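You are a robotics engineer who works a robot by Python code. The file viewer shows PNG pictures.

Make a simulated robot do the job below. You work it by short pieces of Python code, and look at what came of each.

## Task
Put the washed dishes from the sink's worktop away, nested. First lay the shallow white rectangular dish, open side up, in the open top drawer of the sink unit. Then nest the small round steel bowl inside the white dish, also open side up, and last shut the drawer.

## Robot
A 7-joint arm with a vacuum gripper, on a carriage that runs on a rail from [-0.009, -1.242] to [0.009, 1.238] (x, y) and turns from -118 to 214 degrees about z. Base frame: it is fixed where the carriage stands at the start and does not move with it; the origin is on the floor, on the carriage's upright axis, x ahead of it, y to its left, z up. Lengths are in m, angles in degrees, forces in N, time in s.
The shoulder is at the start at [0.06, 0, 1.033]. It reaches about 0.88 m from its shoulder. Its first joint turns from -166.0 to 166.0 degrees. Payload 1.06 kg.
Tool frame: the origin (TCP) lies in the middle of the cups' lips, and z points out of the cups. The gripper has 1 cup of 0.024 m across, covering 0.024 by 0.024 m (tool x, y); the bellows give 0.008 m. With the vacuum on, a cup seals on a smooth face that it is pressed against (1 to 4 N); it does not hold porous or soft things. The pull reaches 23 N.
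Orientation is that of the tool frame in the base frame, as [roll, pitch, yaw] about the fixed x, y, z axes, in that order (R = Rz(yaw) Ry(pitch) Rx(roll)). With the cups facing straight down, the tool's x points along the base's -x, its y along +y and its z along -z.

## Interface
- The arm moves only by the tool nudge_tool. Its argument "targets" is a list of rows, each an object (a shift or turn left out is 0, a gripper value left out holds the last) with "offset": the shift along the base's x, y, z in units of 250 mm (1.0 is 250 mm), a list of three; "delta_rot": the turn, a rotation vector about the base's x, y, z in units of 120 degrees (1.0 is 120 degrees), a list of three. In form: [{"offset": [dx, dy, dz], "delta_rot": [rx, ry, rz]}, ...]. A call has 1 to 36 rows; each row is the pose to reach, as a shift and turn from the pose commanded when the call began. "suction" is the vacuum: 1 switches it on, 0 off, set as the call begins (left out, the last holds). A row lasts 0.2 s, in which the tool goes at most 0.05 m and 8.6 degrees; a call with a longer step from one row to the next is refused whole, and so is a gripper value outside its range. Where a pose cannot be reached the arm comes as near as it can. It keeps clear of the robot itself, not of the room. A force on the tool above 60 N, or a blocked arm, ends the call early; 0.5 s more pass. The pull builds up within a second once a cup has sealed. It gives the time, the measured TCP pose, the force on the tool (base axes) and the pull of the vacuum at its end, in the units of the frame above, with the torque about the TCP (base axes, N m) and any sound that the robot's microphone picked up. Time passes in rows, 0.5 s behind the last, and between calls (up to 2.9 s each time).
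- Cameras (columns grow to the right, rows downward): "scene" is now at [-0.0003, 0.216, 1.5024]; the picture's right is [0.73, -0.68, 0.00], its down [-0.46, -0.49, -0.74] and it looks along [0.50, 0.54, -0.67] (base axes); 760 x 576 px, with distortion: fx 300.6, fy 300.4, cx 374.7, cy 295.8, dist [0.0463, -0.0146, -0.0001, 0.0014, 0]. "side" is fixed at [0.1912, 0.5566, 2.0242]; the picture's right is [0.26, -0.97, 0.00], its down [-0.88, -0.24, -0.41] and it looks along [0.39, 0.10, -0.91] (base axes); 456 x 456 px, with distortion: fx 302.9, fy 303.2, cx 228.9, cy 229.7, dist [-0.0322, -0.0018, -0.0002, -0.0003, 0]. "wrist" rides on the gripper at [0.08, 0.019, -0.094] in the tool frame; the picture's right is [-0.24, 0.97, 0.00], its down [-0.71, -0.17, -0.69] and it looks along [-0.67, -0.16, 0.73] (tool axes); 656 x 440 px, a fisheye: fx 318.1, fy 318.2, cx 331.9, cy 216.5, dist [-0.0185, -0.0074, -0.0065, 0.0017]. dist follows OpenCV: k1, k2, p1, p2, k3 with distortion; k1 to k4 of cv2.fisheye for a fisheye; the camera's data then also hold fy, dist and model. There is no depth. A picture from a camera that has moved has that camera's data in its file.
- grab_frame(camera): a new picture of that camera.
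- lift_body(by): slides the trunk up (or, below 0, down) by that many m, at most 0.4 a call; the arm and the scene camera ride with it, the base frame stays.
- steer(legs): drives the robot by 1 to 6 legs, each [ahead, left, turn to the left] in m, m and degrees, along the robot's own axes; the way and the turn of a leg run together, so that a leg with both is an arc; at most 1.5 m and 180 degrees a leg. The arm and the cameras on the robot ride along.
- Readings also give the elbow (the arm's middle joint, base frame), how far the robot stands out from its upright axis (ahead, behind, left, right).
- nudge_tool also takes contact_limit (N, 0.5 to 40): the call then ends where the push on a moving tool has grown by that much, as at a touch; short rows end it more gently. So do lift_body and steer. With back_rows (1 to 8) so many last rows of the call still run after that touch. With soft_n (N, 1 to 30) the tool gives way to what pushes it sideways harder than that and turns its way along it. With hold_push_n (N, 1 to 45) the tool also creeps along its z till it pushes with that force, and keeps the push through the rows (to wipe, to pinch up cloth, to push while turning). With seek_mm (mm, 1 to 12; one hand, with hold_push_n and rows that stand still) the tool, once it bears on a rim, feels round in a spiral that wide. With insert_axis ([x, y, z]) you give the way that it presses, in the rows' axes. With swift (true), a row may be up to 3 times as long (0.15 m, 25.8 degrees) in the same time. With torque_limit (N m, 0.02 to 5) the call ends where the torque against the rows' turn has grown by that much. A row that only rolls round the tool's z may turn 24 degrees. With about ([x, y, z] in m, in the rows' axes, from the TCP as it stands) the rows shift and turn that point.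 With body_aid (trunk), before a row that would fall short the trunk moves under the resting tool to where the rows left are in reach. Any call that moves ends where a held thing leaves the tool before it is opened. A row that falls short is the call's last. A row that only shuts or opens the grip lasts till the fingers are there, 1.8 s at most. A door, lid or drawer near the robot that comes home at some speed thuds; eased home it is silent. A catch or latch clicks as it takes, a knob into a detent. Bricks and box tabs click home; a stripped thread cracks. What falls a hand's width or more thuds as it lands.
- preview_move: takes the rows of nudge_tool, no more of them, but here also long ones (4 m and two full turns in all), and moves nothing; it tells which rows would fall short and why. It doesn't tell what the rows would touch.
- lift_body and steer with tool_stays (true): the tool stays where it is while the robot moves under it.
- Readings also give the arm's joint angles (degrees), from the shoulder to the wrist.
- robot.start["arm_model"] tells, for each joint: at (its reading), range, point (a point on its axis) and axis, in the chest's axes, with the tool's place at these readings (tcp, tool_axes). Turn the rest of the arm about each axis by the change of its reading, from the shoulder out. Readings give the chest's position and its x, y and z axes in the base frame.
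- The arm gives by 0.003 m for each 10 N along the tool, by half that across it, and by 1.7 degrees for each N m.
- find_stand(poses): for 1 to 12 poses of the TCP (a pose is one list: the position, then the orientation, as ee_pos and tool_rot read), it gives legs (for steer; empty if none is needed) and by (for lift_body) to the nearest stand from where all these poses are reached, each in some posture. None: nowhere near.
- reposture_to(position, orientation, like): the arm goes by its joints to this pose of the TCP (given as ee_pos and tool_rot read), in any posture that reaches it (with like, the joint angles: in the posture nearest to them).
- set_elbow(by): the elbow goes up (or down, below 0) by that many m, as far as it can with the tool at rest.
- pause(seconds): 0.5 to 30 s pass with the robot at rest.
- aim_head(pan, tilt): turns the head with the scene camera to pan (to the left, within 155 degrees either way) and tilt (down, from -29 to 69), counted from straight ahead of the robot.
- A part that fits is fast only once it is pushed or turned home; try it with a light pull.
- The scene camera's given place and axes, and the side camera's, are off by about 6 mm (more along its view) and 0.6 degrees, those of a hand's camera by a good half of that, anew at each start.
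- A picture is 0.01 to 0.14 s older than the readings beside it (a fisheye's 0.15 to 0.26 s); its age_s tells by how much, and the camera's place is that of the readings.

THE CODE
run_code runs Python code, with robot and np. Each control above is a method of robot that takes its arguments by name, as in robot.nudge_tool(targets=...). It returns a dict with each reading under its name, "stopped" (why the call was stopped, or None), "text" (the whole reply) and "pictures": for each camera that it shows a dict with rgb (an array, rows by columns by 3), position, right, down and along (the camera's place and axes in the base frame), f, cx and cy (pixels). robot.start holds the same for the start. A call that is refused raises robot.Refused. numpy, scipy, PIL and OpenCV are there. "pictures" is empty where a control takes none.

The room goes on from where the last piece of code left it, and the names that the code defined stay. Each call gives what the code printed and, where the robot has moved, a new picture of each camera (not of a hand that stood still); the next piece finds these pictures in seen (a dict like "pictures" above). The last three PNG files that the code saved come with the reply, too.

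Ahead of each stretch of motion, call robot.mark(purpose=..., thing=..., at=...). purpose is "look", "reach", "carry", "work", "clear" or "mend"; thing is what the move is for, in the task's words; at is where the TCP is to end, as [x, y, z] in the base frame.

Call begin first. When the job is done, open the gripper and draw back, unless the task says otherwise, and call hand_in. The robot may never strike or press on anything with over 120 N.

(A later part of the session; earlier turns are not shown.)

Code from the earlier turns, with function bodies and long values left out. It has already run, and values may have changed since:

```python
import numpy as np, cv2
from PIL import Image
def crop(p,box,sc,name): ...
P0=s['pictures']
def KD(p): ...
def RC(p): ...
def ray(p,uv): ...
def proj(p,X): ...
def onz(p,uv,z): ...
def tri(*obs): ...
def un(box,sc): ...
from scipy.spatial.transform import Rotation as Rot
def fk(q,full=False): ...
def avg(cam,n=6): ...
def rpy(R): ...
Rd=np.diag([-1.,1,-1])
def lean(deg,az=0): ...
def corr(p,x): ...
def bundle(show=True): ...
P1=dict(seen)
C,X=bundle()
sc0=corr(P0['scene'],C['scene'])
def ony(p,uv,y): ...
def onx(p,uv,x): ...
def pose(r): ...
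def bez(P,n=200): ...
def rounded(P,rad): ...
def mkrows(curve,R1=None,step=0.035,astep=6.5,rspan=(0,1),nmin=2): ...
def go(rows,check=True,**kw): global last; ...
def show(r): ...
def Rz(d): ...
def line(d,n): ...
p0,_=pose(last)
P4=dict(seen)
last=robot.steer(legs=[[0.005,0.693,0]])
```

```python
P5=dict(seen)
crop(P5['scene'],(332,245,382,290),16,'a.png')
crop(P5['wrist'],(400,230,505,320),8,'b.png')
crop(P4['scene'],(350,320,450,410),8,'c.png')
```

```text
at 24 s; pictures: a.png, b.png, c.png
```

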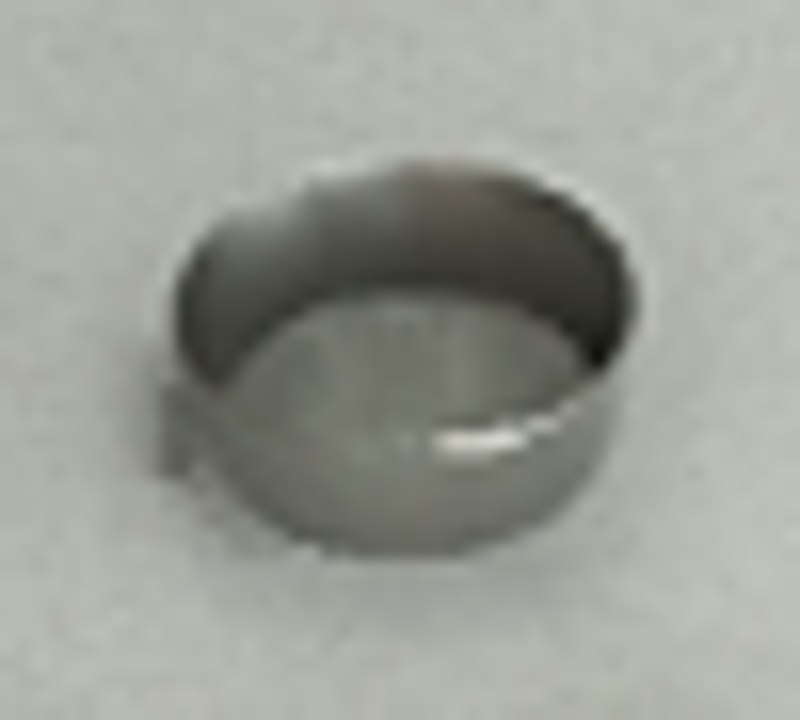

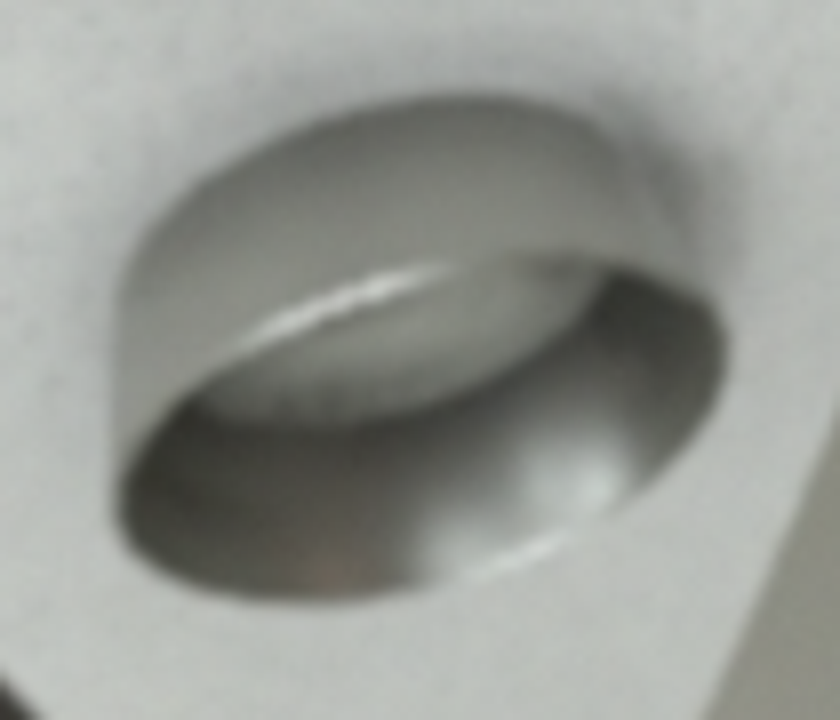

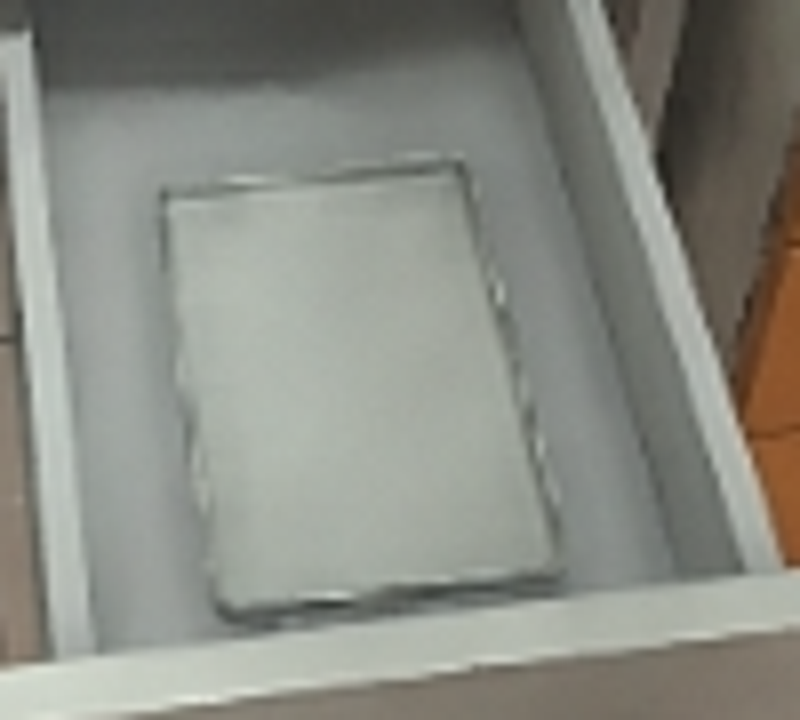

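```python
def circ(p,uvs,z):
    Q=np.array([onz(p,uv,z)[:2] for uv in uvs]);A=np.c_[2*Q,np.ones(len(Q))];c=np.linalg.lstsq(A,(Q**2).sum(1),rcond=None)[0]
    return np.r_[c[:2],np.sqrt(c[2]+c[0]**2+c[1]**2)]
sc=corr(P5['scene'],C['scene']);wr=corr(P5['wrist'],C['wrist'])
ua=un((332,245),16);ub=un((400,230),8);uc=un((350,320),8)
rs=[ua(*u) for u in ((172,305),(205,235),(430,160),(560,195),(637,295),(600,378),(480,440),(215,392))]
rw=[ub(*u) for u in ((113,505),(180,395),(340,300),(620,262),(728,350),(670,465),(520,555),(310,604),(170,580))]
for z in (0.908,0.912,0.916): print(z,circ(sc,rs,z),circ(wr,rw,z))
print('foot',circ(wr,[ub(*u) for u in ((140,250),(280,135),(470,94),(590,120),(590,300),(470,385),(300,428))],0.882))
sc4=corr(P4['scene'],C['scene'])
Q=np.array([onz(sc4,uc(*u),0.756) for u in ((160,187),(468,157),(565,568),(215,608))]);print(Q,Q.mean(0))
wr4=corr(P4['wrist'],C['wrist']);print(onz(wr4,(298,85),0.756),onz(wr4,(406,65),0.756))
```

```text
0.908 [0.7602 1.3437 0.0443] [0.7613 1.3424 0.0449]
0.912 [0.7553 1.3439 0.044 ] [0.754  1.3408 0.0439]
0.916 [0.7503 1.3442 0.0437] [0.7466 1.3391 0.0428]
foot [0.7555 1.3409 0.0401]
[[0.5639 0.6339 0.756 ]
 [0.5615 0.5172 0.756 ]
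 [0.3951 0.5214 0.756 ]
 [0.3969 0.6367 0.756 ]] [0.4794 0.5773 0.756 ]
[0.5675 0.5188 0.756 ] [0.5687 0.636  0.756 ]
at 24 s; pictures: none, as the robot has not moved
```

```python
robot.mark(purpose='reach',thing='small round steel bowl',at=[0.745,1.3395,0.883])
p0,_=pose(last)
Rb=lean(4,9)@Rd
cv=bez([p0,[0.68,1.325,0.98],[0.742,1.339,0.975],[0.744,1.3395,0.902]])
print(cv[np.argmin(abs(cv[:,0]-0.722))])
go(mkrows(cv,Rb,step=0.035,rspan=(0,0.7)))
go(line([0.001,0,-0.028],7),contact_limit=4,suction=1)
```

```text
[0.722  1.3333 0.9542]
t: 26.8
ee_pos: [0.7446, 1.3401, 0.901]
tool_rot: [179.6, 3.6, 179.9]
force: [0.3, 0.1, -0.1]
ft_torque: [0.01, 0.01, 0.01]
pull: 0.1
joint angles: [-2.8, 70.4, 23.1, 29.6, -22.4, 78.6, 14.4]
elbow: [0.3892, 1.2646, 1.113]
joints allow a turn about the tool's z of: [160.0, -190.0]
chest position: [0.0091, 1.2342, 1.0333] | stopped: None 

t: 28.6
ee_pos: [0.7447, 1.3409, 0.8842]
tool_rot: [179.5, 3.5, 179.8]
force: [0.0, -0.3, 0.9]
ft_torque: [-0.01, 0.03, 0.0]
pull: 23.0
joint angles: [-2.6, 71.0, 22.7, 31.2, -22.3, 76.5, 14.7]
elbow: [0.3906, 1.2667, 1.1074]
joints allow a turn about the tool's z of: [160.0, -190.0]
chest position: [0.0092, 1.2343, 1.0332]
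stopped in row 7: the force on the tool changed by as much as was asked; the commanded pose now lies on the row's line, as far along as the tool got | stopped: stopped in row 7: the force on the tool changed by as much as was asked; the commanded pose now lies on the row's line, as far along as the tool got
at 29 s; pictures: scene, wrist, side
```

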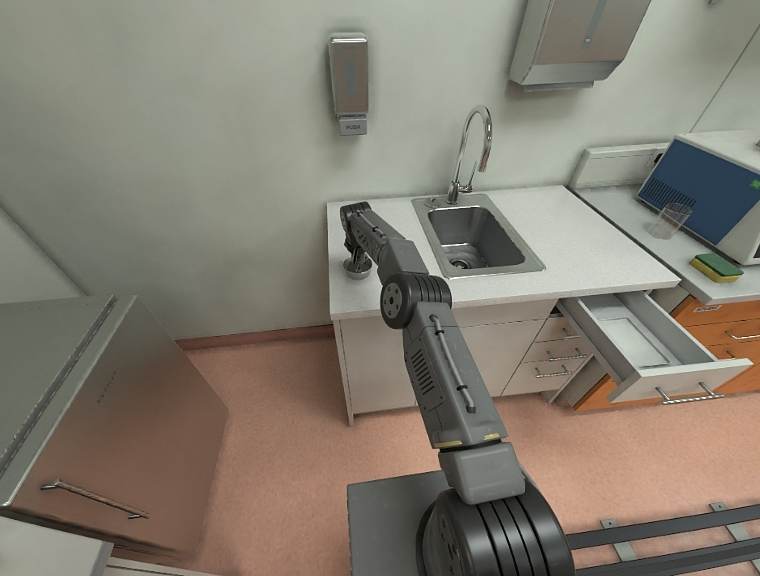

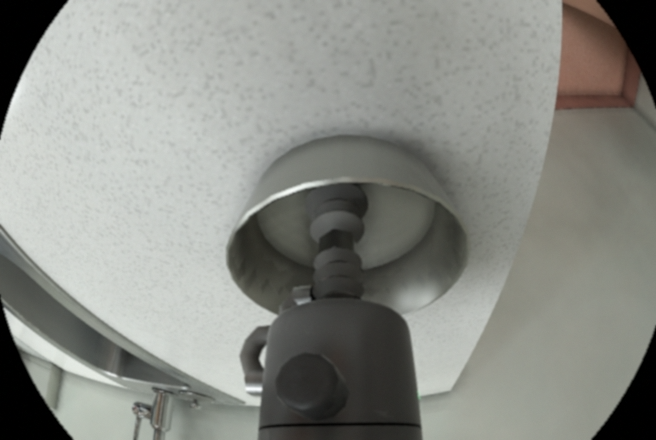

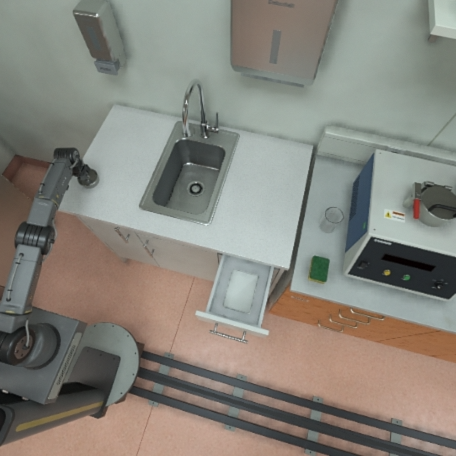

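```python
P6=dict(seen);wr=corr(P6['wrist'],C['wrist'])
print('bowl rim',circ(wr,[(226,255),(245,213),(300,187),(350,179),(410,190),(450,218),(467,255),(450,290),(415,311),(265,308),(238,285)],0.912),last['ee_pos'])
robot.mark(purpose='carry',thing='small round steel bowl',at=[0.473,0.580,0.751])
p0,_=pose(last)
Rb2=Rz(-25)@lean(3,9)@Rd
go(mkrows(rounded([p0,p0+[-0.012,-0.002,0.06],[0.475,0.844,0.93]],0.05),Rb2,step=0.042,rspan=(0.1,1)))
assert last['pull']>15
last=robot.steer(legs=[[-0.002,-0.264,0]]);print(last['text'])
```

```text
bowl rim [0.7526 1.3418 0.0429] [0.7447, 1.3409, 0.8842]
t: 33.3
ee_pos: [0.4747, 0.8414, 0.9287]
tool_rot: [179.4, 3.1, 154.9]
force: [-0.7, 0.3, -0.4]
ft_torque: [0.02, 0.01, 0.0]
pull: 22.6
joint angles: [56.1, 39.9, 17.1, 81.2, -11.0, 57.9, -12.1]
elbow: [0.2113, 1.0416, 1.2636]
joints allow a turn about the tool's z of: [220.0, -180.0]
chest position: [0.0092, 1.2342, 1.0334] | stopped: None 

t: 35.3
ee_pos: [0.4752, 0.5845, 0.929]
tool_rot: [179.4, 3.1, 154.7]
force: [-0.3, 0.7, -0.7]
ft_torque: [-0.01, 0.04, -0.05]
pull: 22.3
joint angles: [56.1, 39.8, 17.1, 81.4, -11.0, 57.8, -12.1]
elbow: [0.2095, 0.7834, 1.2651]
trunk travel left (down, up): [-0.44, 0.15]
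robot x, y, heading: [0.0087, 0.9749, -0.2]
stands out: [0.513, 0.223, 0.472, 2.43]
chest position: [0.0085, 0.9771, 1.0331]
chest axes: [[1.0, -0.0001, -0.0003], [0.0001, 1.0, 0.0001], [0.0003, -0.0001, 1.0]]
head pan, tilt: [-7.9, 45.0]
at 35 s; pictures: scene, wrist, side
```

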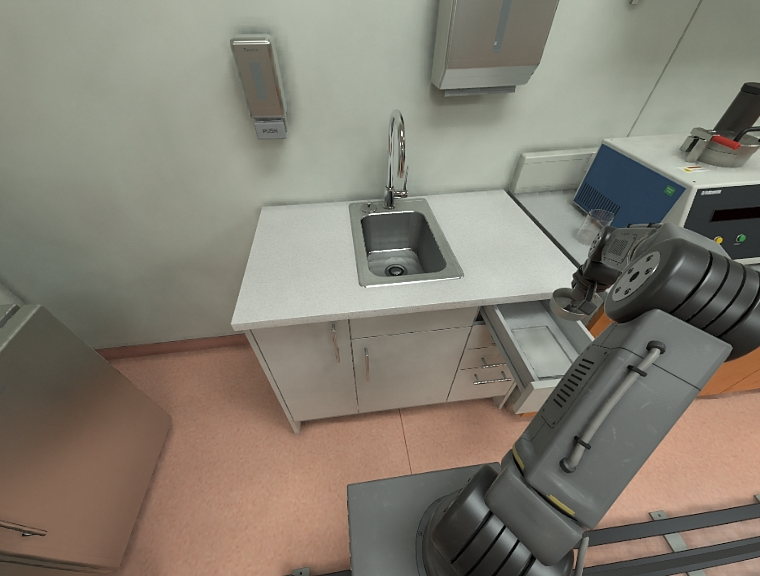

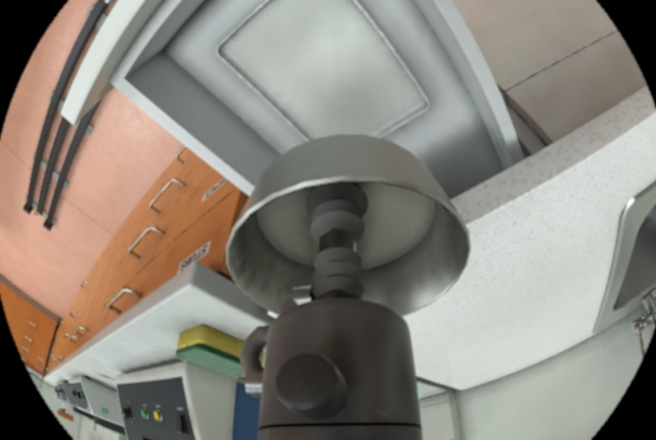

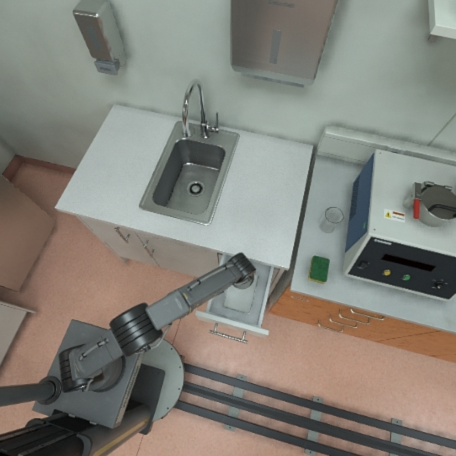

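```python
P7=dict(seen);wr=corr(P7['wrist'],C['wrist'])
Q=[onz(wr,uv,0.756) for uv in ((215,51),(431,105))];print(Q,(Q[0]+Q[1])/2)
print('bowl rim',circ(wr,[(226,255),(245,212),(300,186),(350,178),(410,188),(452,218),(469,255),(452,290),(415,312),(265,309),(238,286)],0.957),last['ee_pos'])
```

```text
[array([0.3997, 0.5219, 0.756 ]), array([0.5629, 0.6359, 0.756 ])] [0.4813 0.5789 0.756 ]
bowl rim [0.4816 0.5845 0.0428] [0.4752, 0.5845, 0.929]
at 35 s; pictures: none, as the robot has not moved
```

```python
robot.mark(purpose='carry',thing='small round steel bowl',at=[0.4745,0.578,0.751])
p0,_=pose(last)
go(mkrows(bez([p0,[0.4745,0.578,0.86],[0.4745,0.578,0.770]]),None,step=0.035))
p0,_=pose(last)
go(line([0,0,0.739-p0[2]],8),contact_limit=3.5)
```

```text
t: 37.1
ee_pos: [0.47, 0.5761, 0.7677]
tool_rot: [179.4, 3.1, 154.7]
force: [0.1, 0.0, -0.9]
ft_torque: [-0.02, 0.02, 0.0]
pull: 23.0
joint angles: [54.0, 55.8, 12.7, 81.6, -13.3, 41.4, -11.8]
elbow: [0.2469, 0.7412, 1.1864]
joints allow a turn about the tool's z of: [220.0, -190.0]
chest position: [0.0074, 0.976, 1.0338] | stopped: None 

t: 39.0
ee_pos: [0.473, 0.5759, 0.7512]
tool_rot: [179.4, 3.1, 154.7]
force: [0.1, -0.4, 0.4]
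ft_torque: [-0.01, 0.06, 0.0]
pull: 22.9
joint angles: [53.4, 57.9, 12.3, 80.6, -13.5, 40.3, -11.6]
elbow: [0.2524, 0.741, 1.1782]
joints allow a turn about the tool's z of: [220.0, -190.0]
chest position: [0.0073, 0.9761, 1.0338]
stopped in row 7: the force on the tool changed by as much as was asked; the commanded pose now lies on the row's line, as far along as the tool got | stopped: stopped in row 7: the force on the tool changed by as much as was asked; the commanded pose now lies on the row's line, as far along as the tool got
at 39 s; pictures: scene, wrist, side
```

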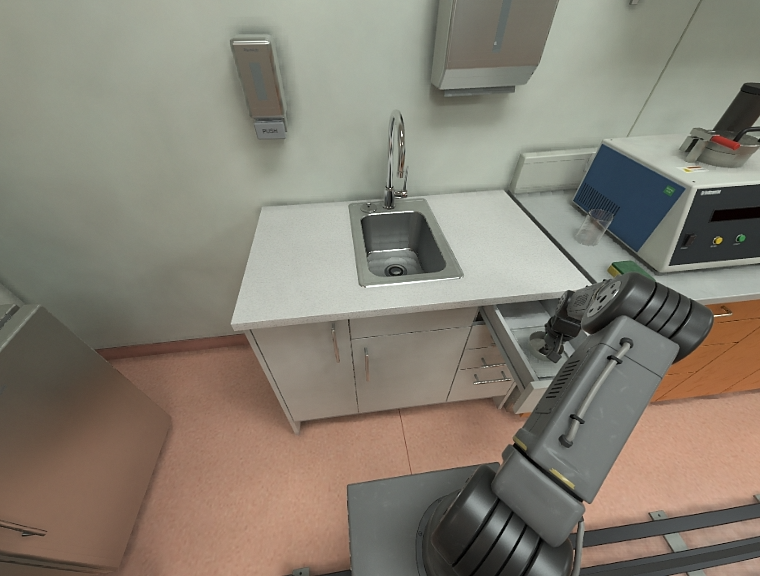

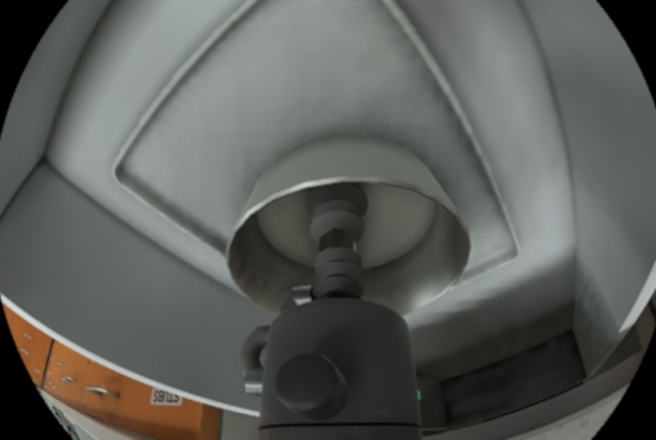

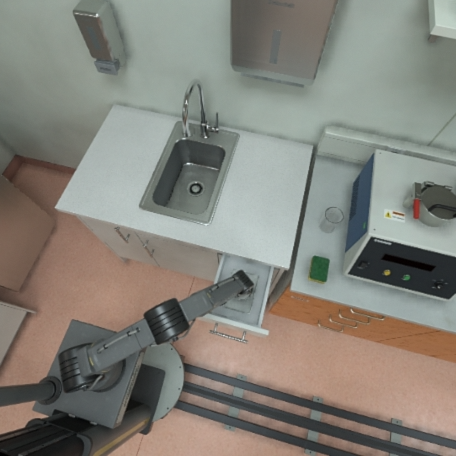

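```python
Rpush=lean(75)@Rd
def absrow(p,R):
    p0,R0=pose(last);return {'offset':((np.array(p)-p0)/0.25).tolist(),'delta_rot':(np.degrees(Rot.from_matrix(R@R0.T).as_rotvec())/120).tolist()}
p0,R0=pose(last)
print(robot.preview_move(targets=[absrow([0.47,0.578,0.89],R0),absrow([0.28,0.578,0.89],Rpush),absrow([0.29,0.578,0.817],Rpush),absrow([0.45,0.578,0.817],Rpush),absrow([0.62,0.578,0.817],Rpush)])['text'])
robot.mark(purpose='clear',thing='small round steel bowl',at=[0.465,0.577,0.885])
go([{'offset':[0,0,0]}],check=False,suction=0)
assert last['pull']<3
p0,_=pose(last)
go(mkrows(bez([p0,p0+[0,0,0.09],[0.465,0.577,0.885]]),None,step=0.035))
```

```text
every row is in reach
t: 39.7
ee_pos: [0.4727, 0.577, 0.7516]
tool_rot: [179.4, 3.1, 154.7]
force: [-0.4, 0.1, 0.6]
mean force: [0.04, -0.46, 0.04]
ft_torque: [0.02, -0.01, -0.04]
pull: 0.1
joint angles: [53.3, 57.8, 12.3, 80.8, -13.5, 40.2, -11.5]
elbow: [0.2524, 0.741, 1.1782]
joints allow a turn about the tool's z of: [220.0, -190.0]
chest position: [0.0073, 0.9761, 1.0338] | stopped: None 

t: 41.4
ee_pos: [0.4641, 0.5767, 0.886]
tool_rot: [179.4, 3.1, 154.7]
force: [0.0, 0.6, -0.5]
ft_torque: [0.02, 0.01, 0.01]
pull: 0.0
joint angles: [55.6, 42.7, 14.3, 83.5, -10.1, 52.4, -13.9]
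elbow: [0.2162, 0.775, 1.2512]
joints allow a turn about the tool's z of: [220.0, -180.0]
chest position: [0.0074, 0.9761, 1.0338] | stopped: None
at 41 s; pictures: scene, wrist, side
```

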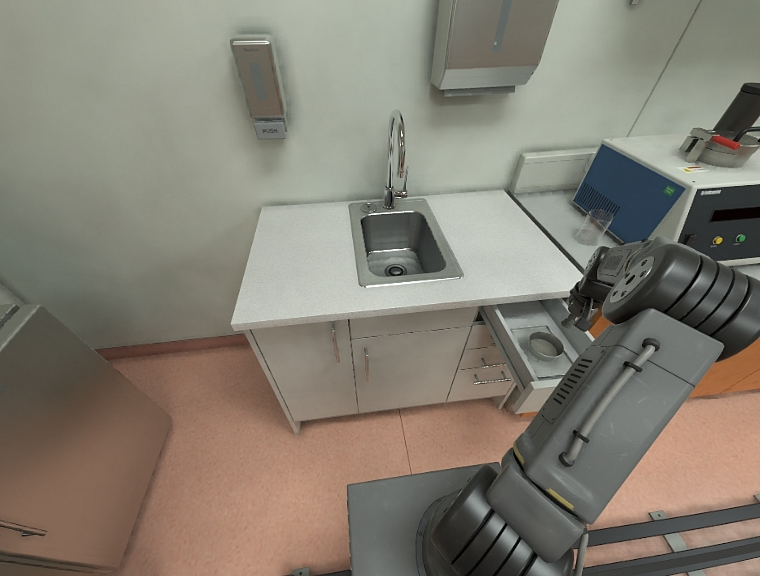

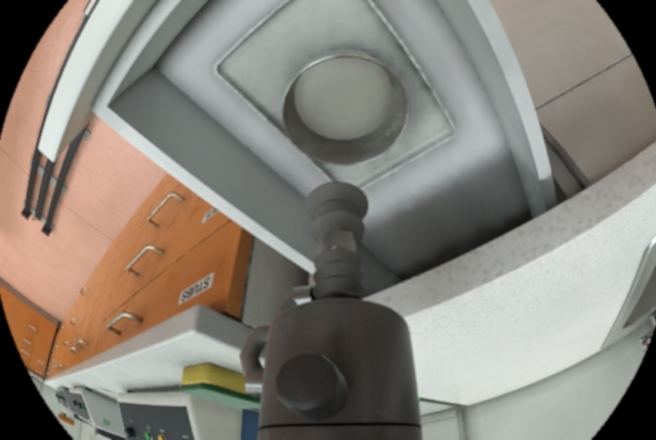

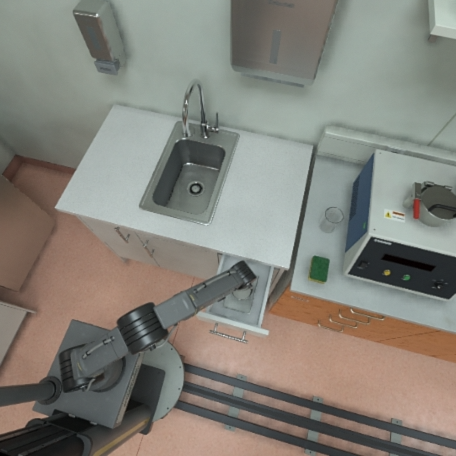

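```python
P8=dict(seen)
crop(P6['scene'],(410,280,630,420),5,'a.png')
crop(P1['scene'],(160,300,380,440),5,'b.png')
wr=corr(P8['wrist'],C['wrist'])
print('bowl rim',circ(wr,[(283,112),(300,72),(345,55),(390,72),(409,108),(390,146),(340,165),(298,148)],0.779))
print('front',onz(wr,(37,147),0.845),onz(wr,(54,163),0.845))
```

```text
bowl rim [0.4827 0.5748 0.0436]
front [0.3248 0.4389 0.845 ] [0.3436 0.4378 0.845 ]
at 41 s; pictures: a.png, b.png
```

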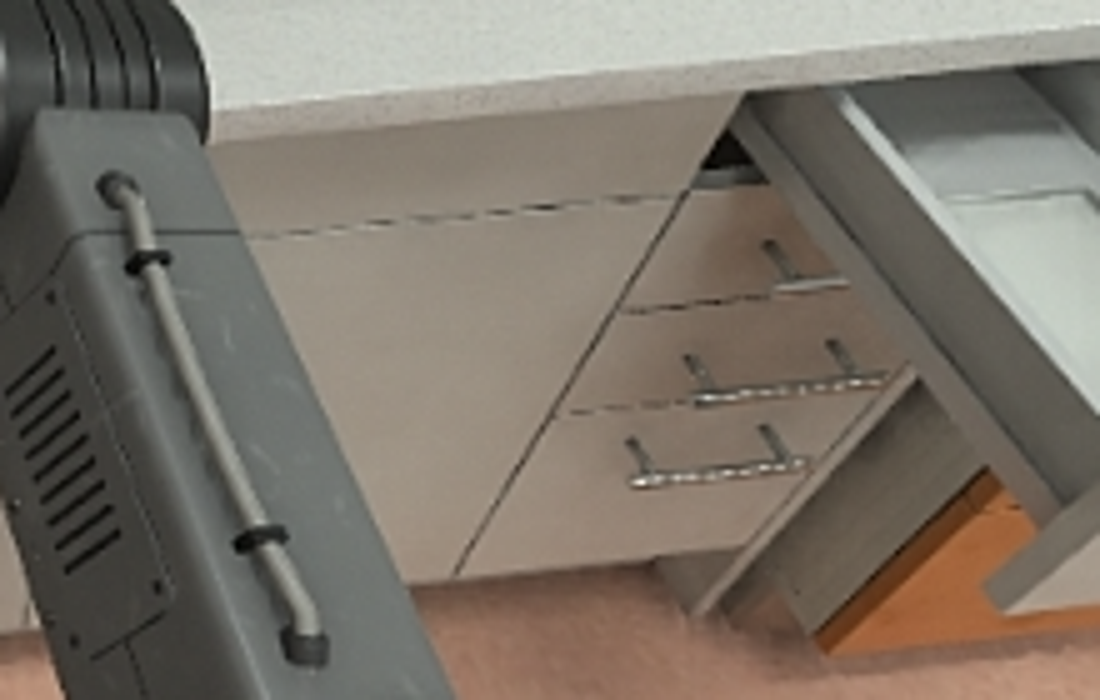

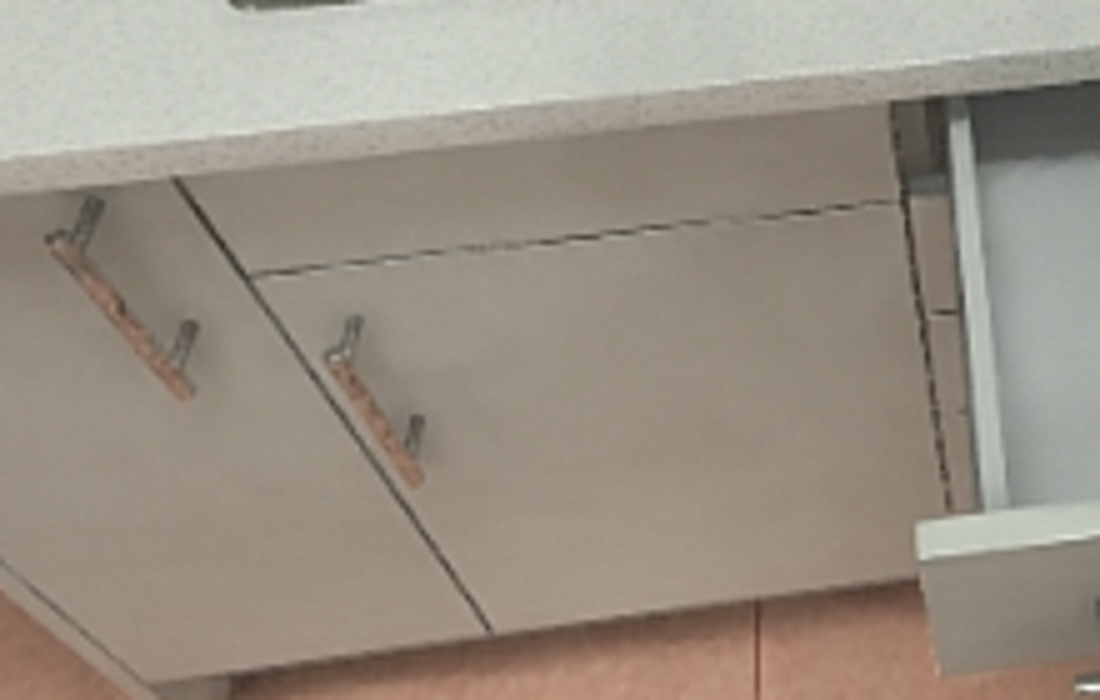

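```python
ua=un((410,280),5);ub=un((160,300),5)
s6c=corr(P6['scene'],C['scene']);s1c=corr(P1['scene'],C['scene'])
for u,v in (((684,196),(903,201)),((617,313),(920,315)),((554,416),(935,414))): print(tri((s6c,ua(*u)),(s1c,ub(*v))))
print('worktop underside',onx(s1c,ub(890,102),0.585))
robot.mark(purpose='reach',thing='open top drawer of the sink unit',at=[0.312,0.578,0.814])
p0,_=pose(last)
cv=bez([p0,[0.34,0.578,0.915],[0.245,0.578,0.895],[0.275,0.578,0.826],[0.312,0.578,0.815]])
print(cv[::20])
rows=mkrows(cv,Rpush,step=0.035,astep=7.5,rspan=(0,0.85));print(len(rows))
go(rows)
```

```text
(array([0.6278, 0.7227, 0.7029]), [0.00024819600530130806, 0.0002481960053014166])
(array([0.6246, 0.7221, 0.5739]), [0.0004491791183874579, 0.00044917911838731895])
(array([0.6249, 0.7216, 0.4348]), [0.0004978551978397365, 0.0004978551978400473])
worktop underside [0.585  0.7193 0.8508]
[[0.4641 0.5767 0.886 ]
 [0.4163 0.5771 0.8947]
 [0.3741 0.5775 0.8976]
 [0.3391 0.5777 0.8951]
 [0.3121 0.5778 0.8879]
 [0.2938 0.5779 0.8769]
 [0.2841 0.578  0.8632]
 [0.2825 0.578  0.8483]
 [0.2878 0.578  0.8339]
 [0.2986 0.578  0.822 ]]
17
t: 45.5
ee_pos: [0.3125, 0.5786, 0.8143]
tool_rot: [-179.9, 75.2, -180.0]
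force: [-0.3, 0.3, 1.2]
ft_torque: [0.01, 0.02, -0.01]
pull: 0.1
joint angles: [135.4, 85.5, 60.0, 113.4, 24.1, 24.2, -130.5]
elbow: [-0.1462, 0.7185, 1.0409]
joints allow a turn about the tool's z of: [330.0, -40.0]
chest position: [0.0084, 0.9767, 1.0317] | stopped: None
at 46 s; pictures: scene, wrist, side
```

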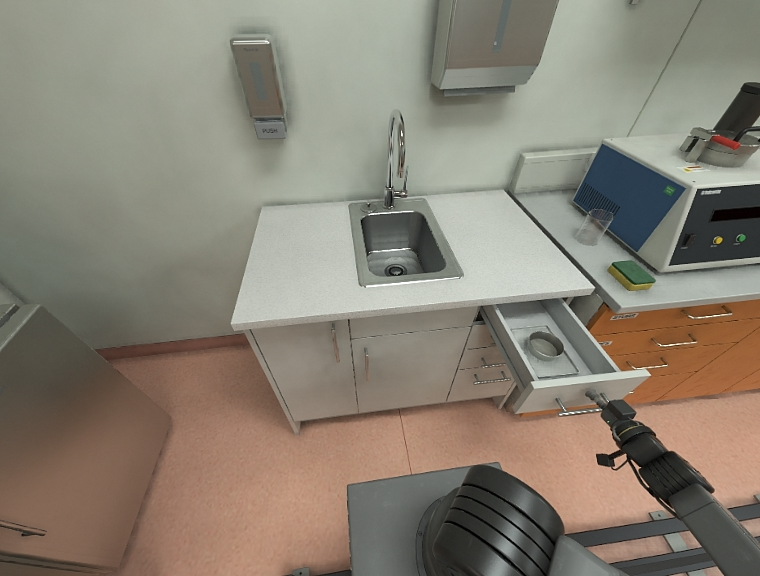

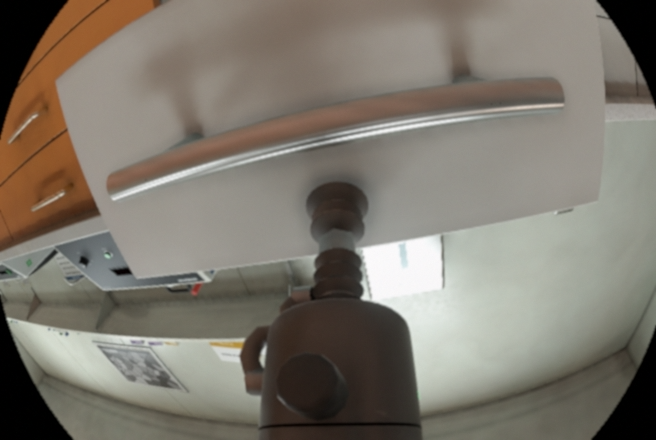

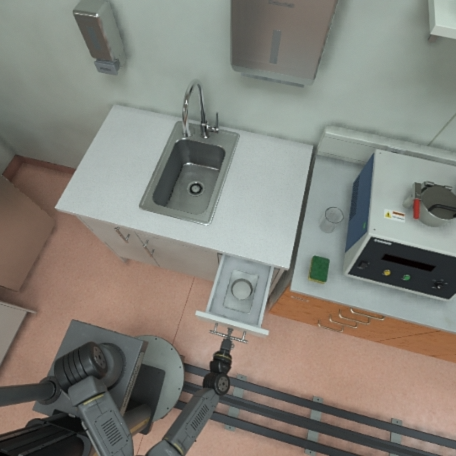

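```python
P9=dict(seen)
from PIL import ImageDraw
def grid(p,r,box,sc_,name):
    p0,R=pose(r);im=Image.fromarray(p['rgb']).crop(box);im=im.resize((im.width*sc_,im.height*sc_),Image.BICUBIC)
    im=Image.fromarray((255*(np.array(im)/255)**0.65).astype(np.uint8));d=ImageDraw.Draw(im)
    f=lambda X:tuple((proj(p,p0+R@np.array(X))[0]+.5-np.array(box[:2]))*sc_)
    for z in np.arange(0,0.141,0.02): d.line([f([0.04,0,-z]),f([-0.06,0,-z])],fill=(255,0,0));d.text(f([-0.062,0,-z]),'%d'%round(z*1000),fill=(0,0,255))
    for x in np.arange(-0.06,0.041,0.02): d.line([f([x,0,0]),f([x,0,-0.14])],fill=(0,255,0) if abs(x)<1e-6 else (255,0,0))
    im.save(name)
grid(corr(P9['scene'],C['scene']),last,(570,370,690,480),8,'a.png')
grid(corr(P9['side'],C['side']),last,(195,315,265,400),11,'b.png')
```

```text
at 46 s; pictures: a.png, b.png
```

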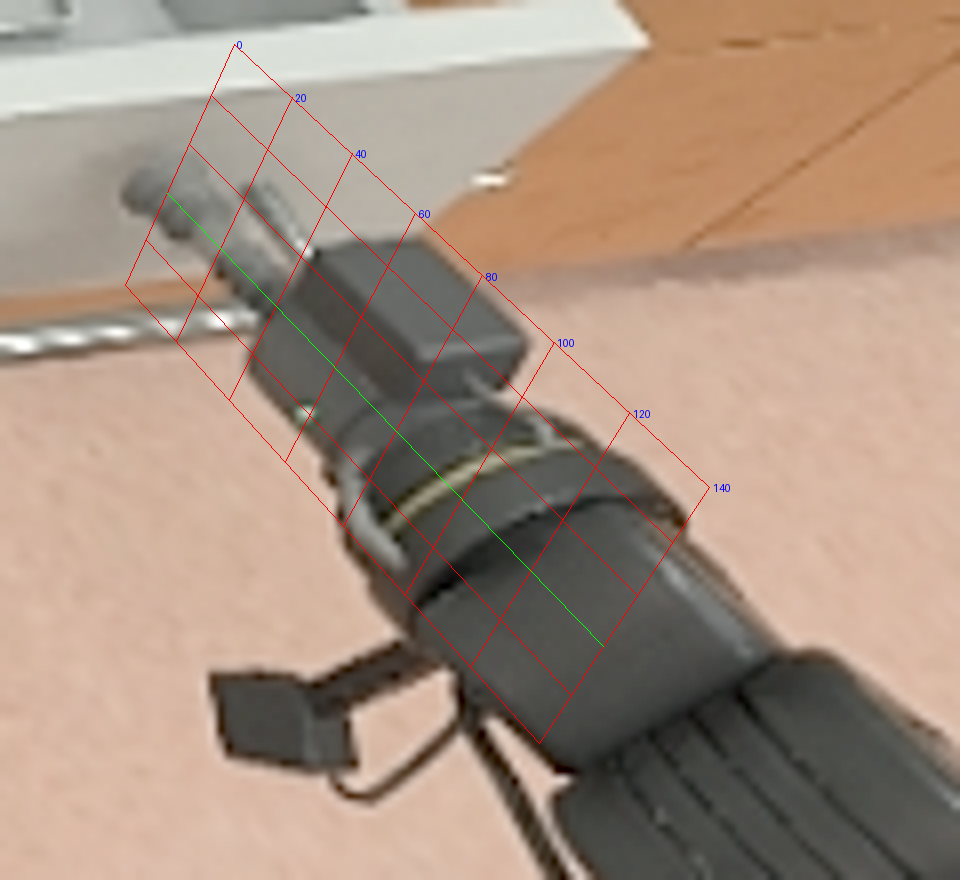

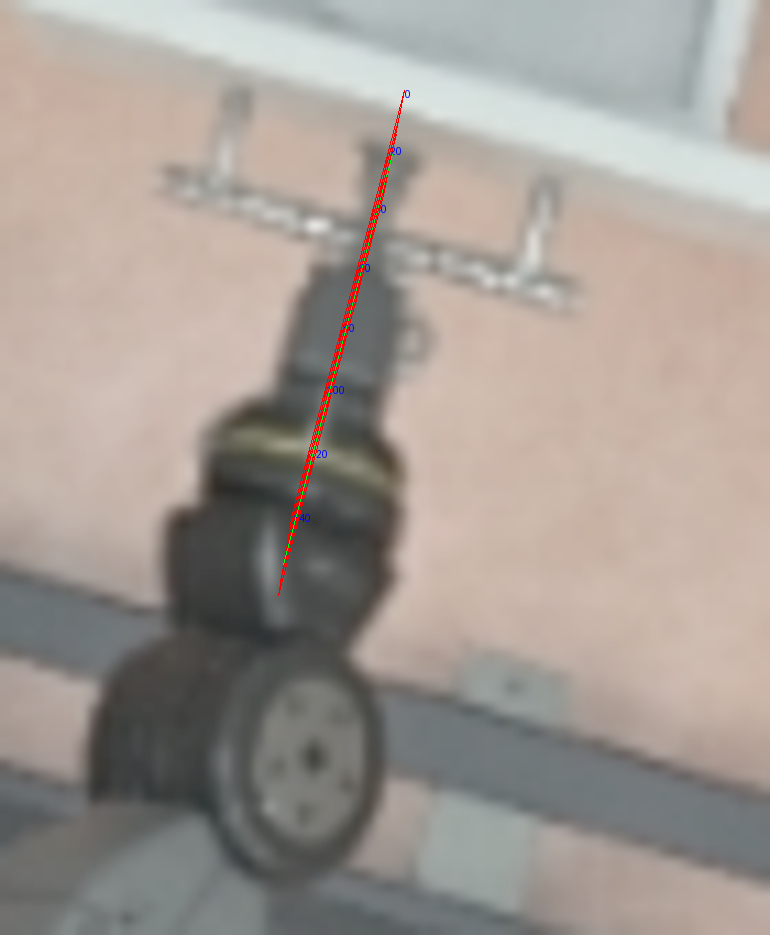

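```python
robot.mark(purpose='work',thing='open top drawer of the sink unit',at=[0.627,0.577,0.812])
p0,_=pose(last)
rows=mkrows(rounded([p0,[0.328,0.5785,0.812],[0.595,0.577,0.812]],0.01),lean(92)@Rd,step=0.016,rspan=(0,0.1));print(len(rows))
go(rows)
```

```text
26
t: 50.9
ee_pos: [0.5947, 0.5768, 0.8118]
tool_rot: [-1.0, 88.1, -1.1]
force: [-3.1, -2.0, 0.7]
ft_torque: [0.01, 0.04, 0.05]
pull: 0.1
joint angles: [96.1, 114.7, 81.4, 80.6, 26.2, 17.4, -140.6]
elbow: [0.0739, 0.6755, 0.8906]
joints allow a turn about the tool's z of: [340.0, -40.0]
chest position: [0.0076, 0.9778, 1.034] | stopped: None
at 51 s; pictures: scene, wrist, side
```

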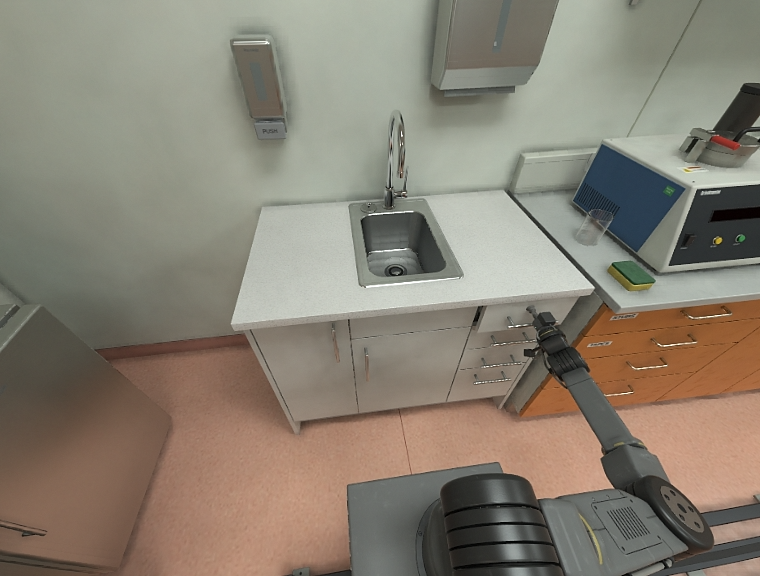

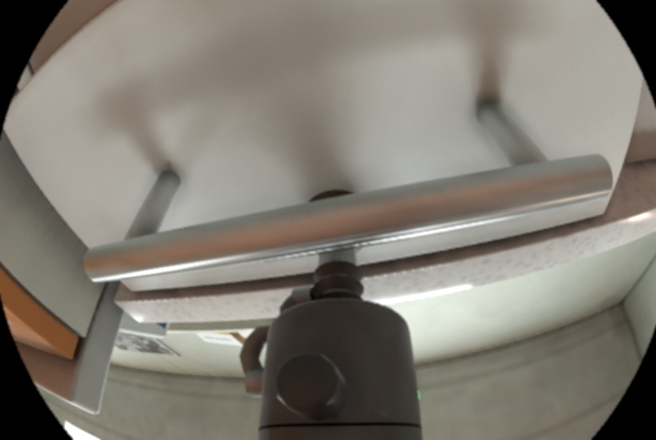

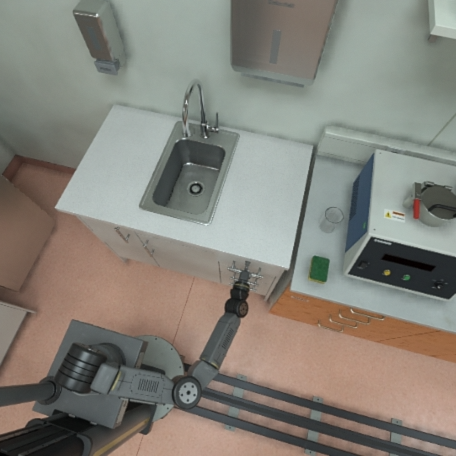

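```python
go(line([0.042,0,0],11),contact_limit=9)
g=robot.grab_frame(camera='scene')['pictures']['scene']
crop(g,(440,280,610,420),6,'a.png')
```

```text
t: 53.8
ee_pos: [0.6318, 0.5776, 0.8113]
tool_rot: [-1.9, 88.2, -1.9]
force: [-5.4, 1.8, -0.4]
ft_torque: [-0.02, 0.01, -0.06]
pull: 0.1
joint angles: [89.0, 115.0, 84.4, 73.8, 26.1, 17.7, -140.1]
elbow: [0.1083, 0.6816, 0.8901]
joints allow a turn about the tool's z of: [340.0, -40.0]
chest position: [0.0075, 0.9779, 1.034]
heard: click
stopped in row 11: the force on the tool changed by as much as was asked; the commanded pose now lies on the row's line, as far along as the tool got | stopped: stopped in row 11: the force on the tool changed by as much as was asked; the commanded pose now lies on the row's line, as far along as the tool got
at 54 s; pictures: scene, wrist, side, a.png
```

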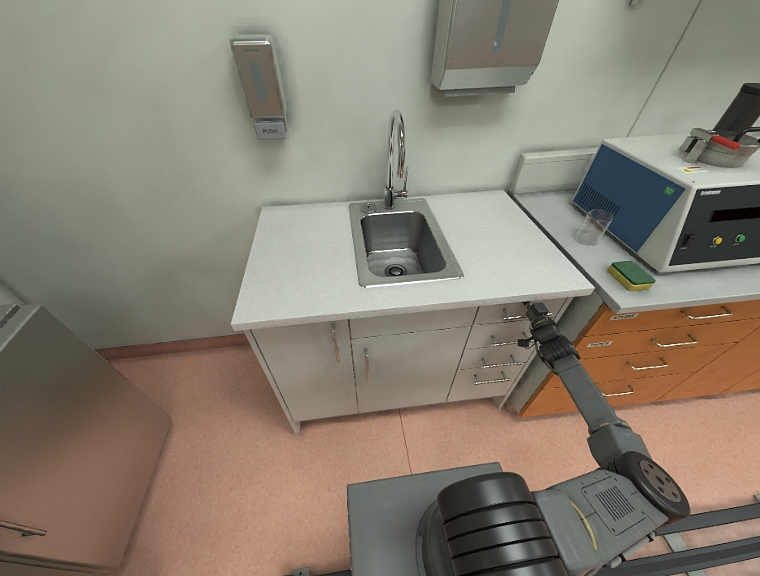

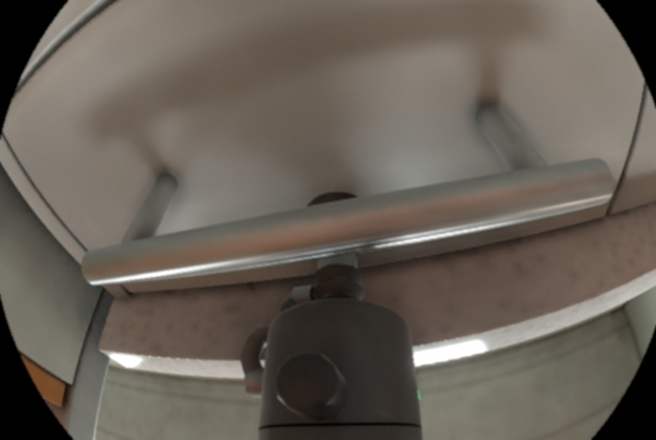

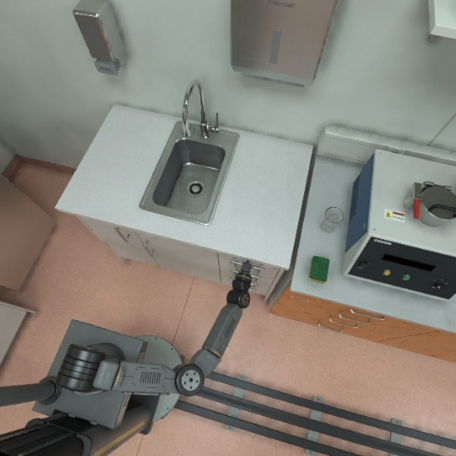

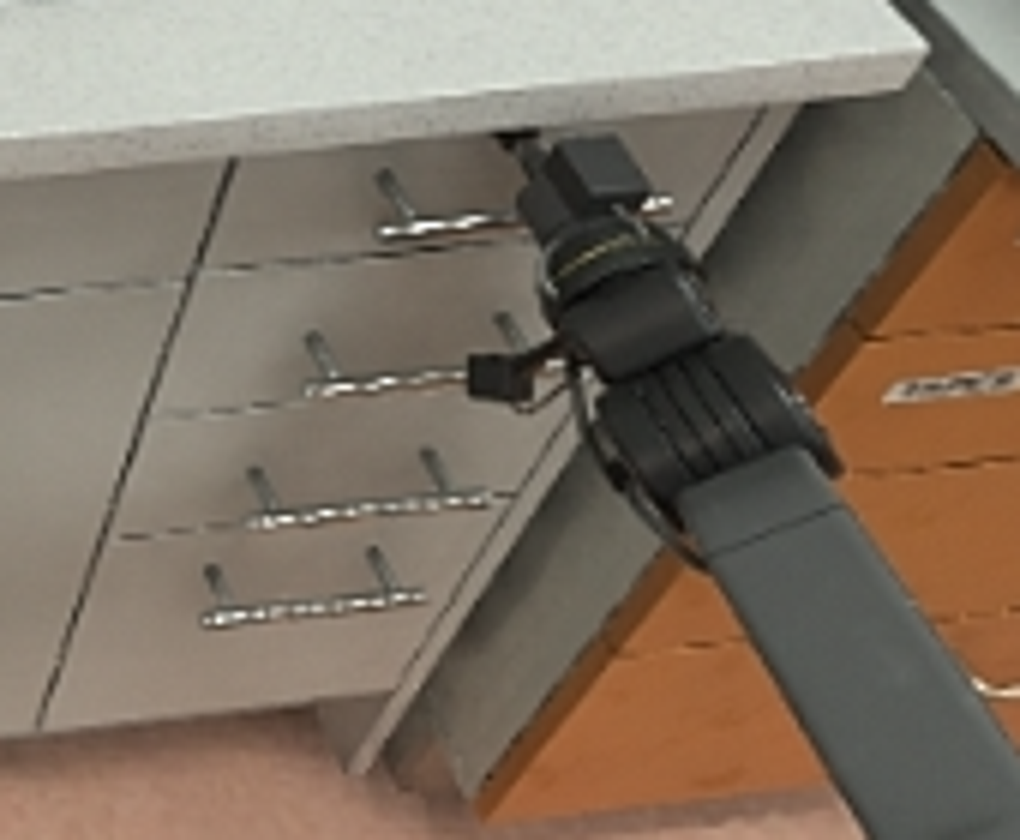

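```python
robot.mark(purpose='clear',thing='top drawer of the sink unit',at=[0.45,0.578,0.85])
p0,_=pose(last)
go(mkrows(bez([p0,p0+[-0.08,0,0],p0+[-0.14,0,0],[0.45,0.578,0.85]]),None,step=0.035))
F={c:robot.grab_frame(camera=c)['pictures'][c] for c in ('scene','wrist','side')}
crop(F['scene'],(440,280,610,420),6,'a.png')
Image.fromarray(np.hstack([P0['side']['rgb'],F['side']['rgb']])).resize((1824,912),Image.BICUBIC).save('b.png')
```

```text
t: 55.9
ee_pos: [0.4506, 0.5794, 0.8513]
tool_rot: [-2.6, 88.3, -2.6]
force: [0.0, -1.1, -0.7]
ft_torque: [0.0, -0.03, 0.02]
pull: 0.0
joint angles: [121.6, 106.0, 72.9, 103.9, 25.6, 19.0, -136.9]
elbow: [-0.0658, 0.6871, 0.9331]
joints allow a turn about the tool's z of: [340.0, -70.0]
chest position: [0.0074, 0.977, 1.0328] | stopped: None
at 56 s; pictures: scene, wrist, side, a.png, b.png
```

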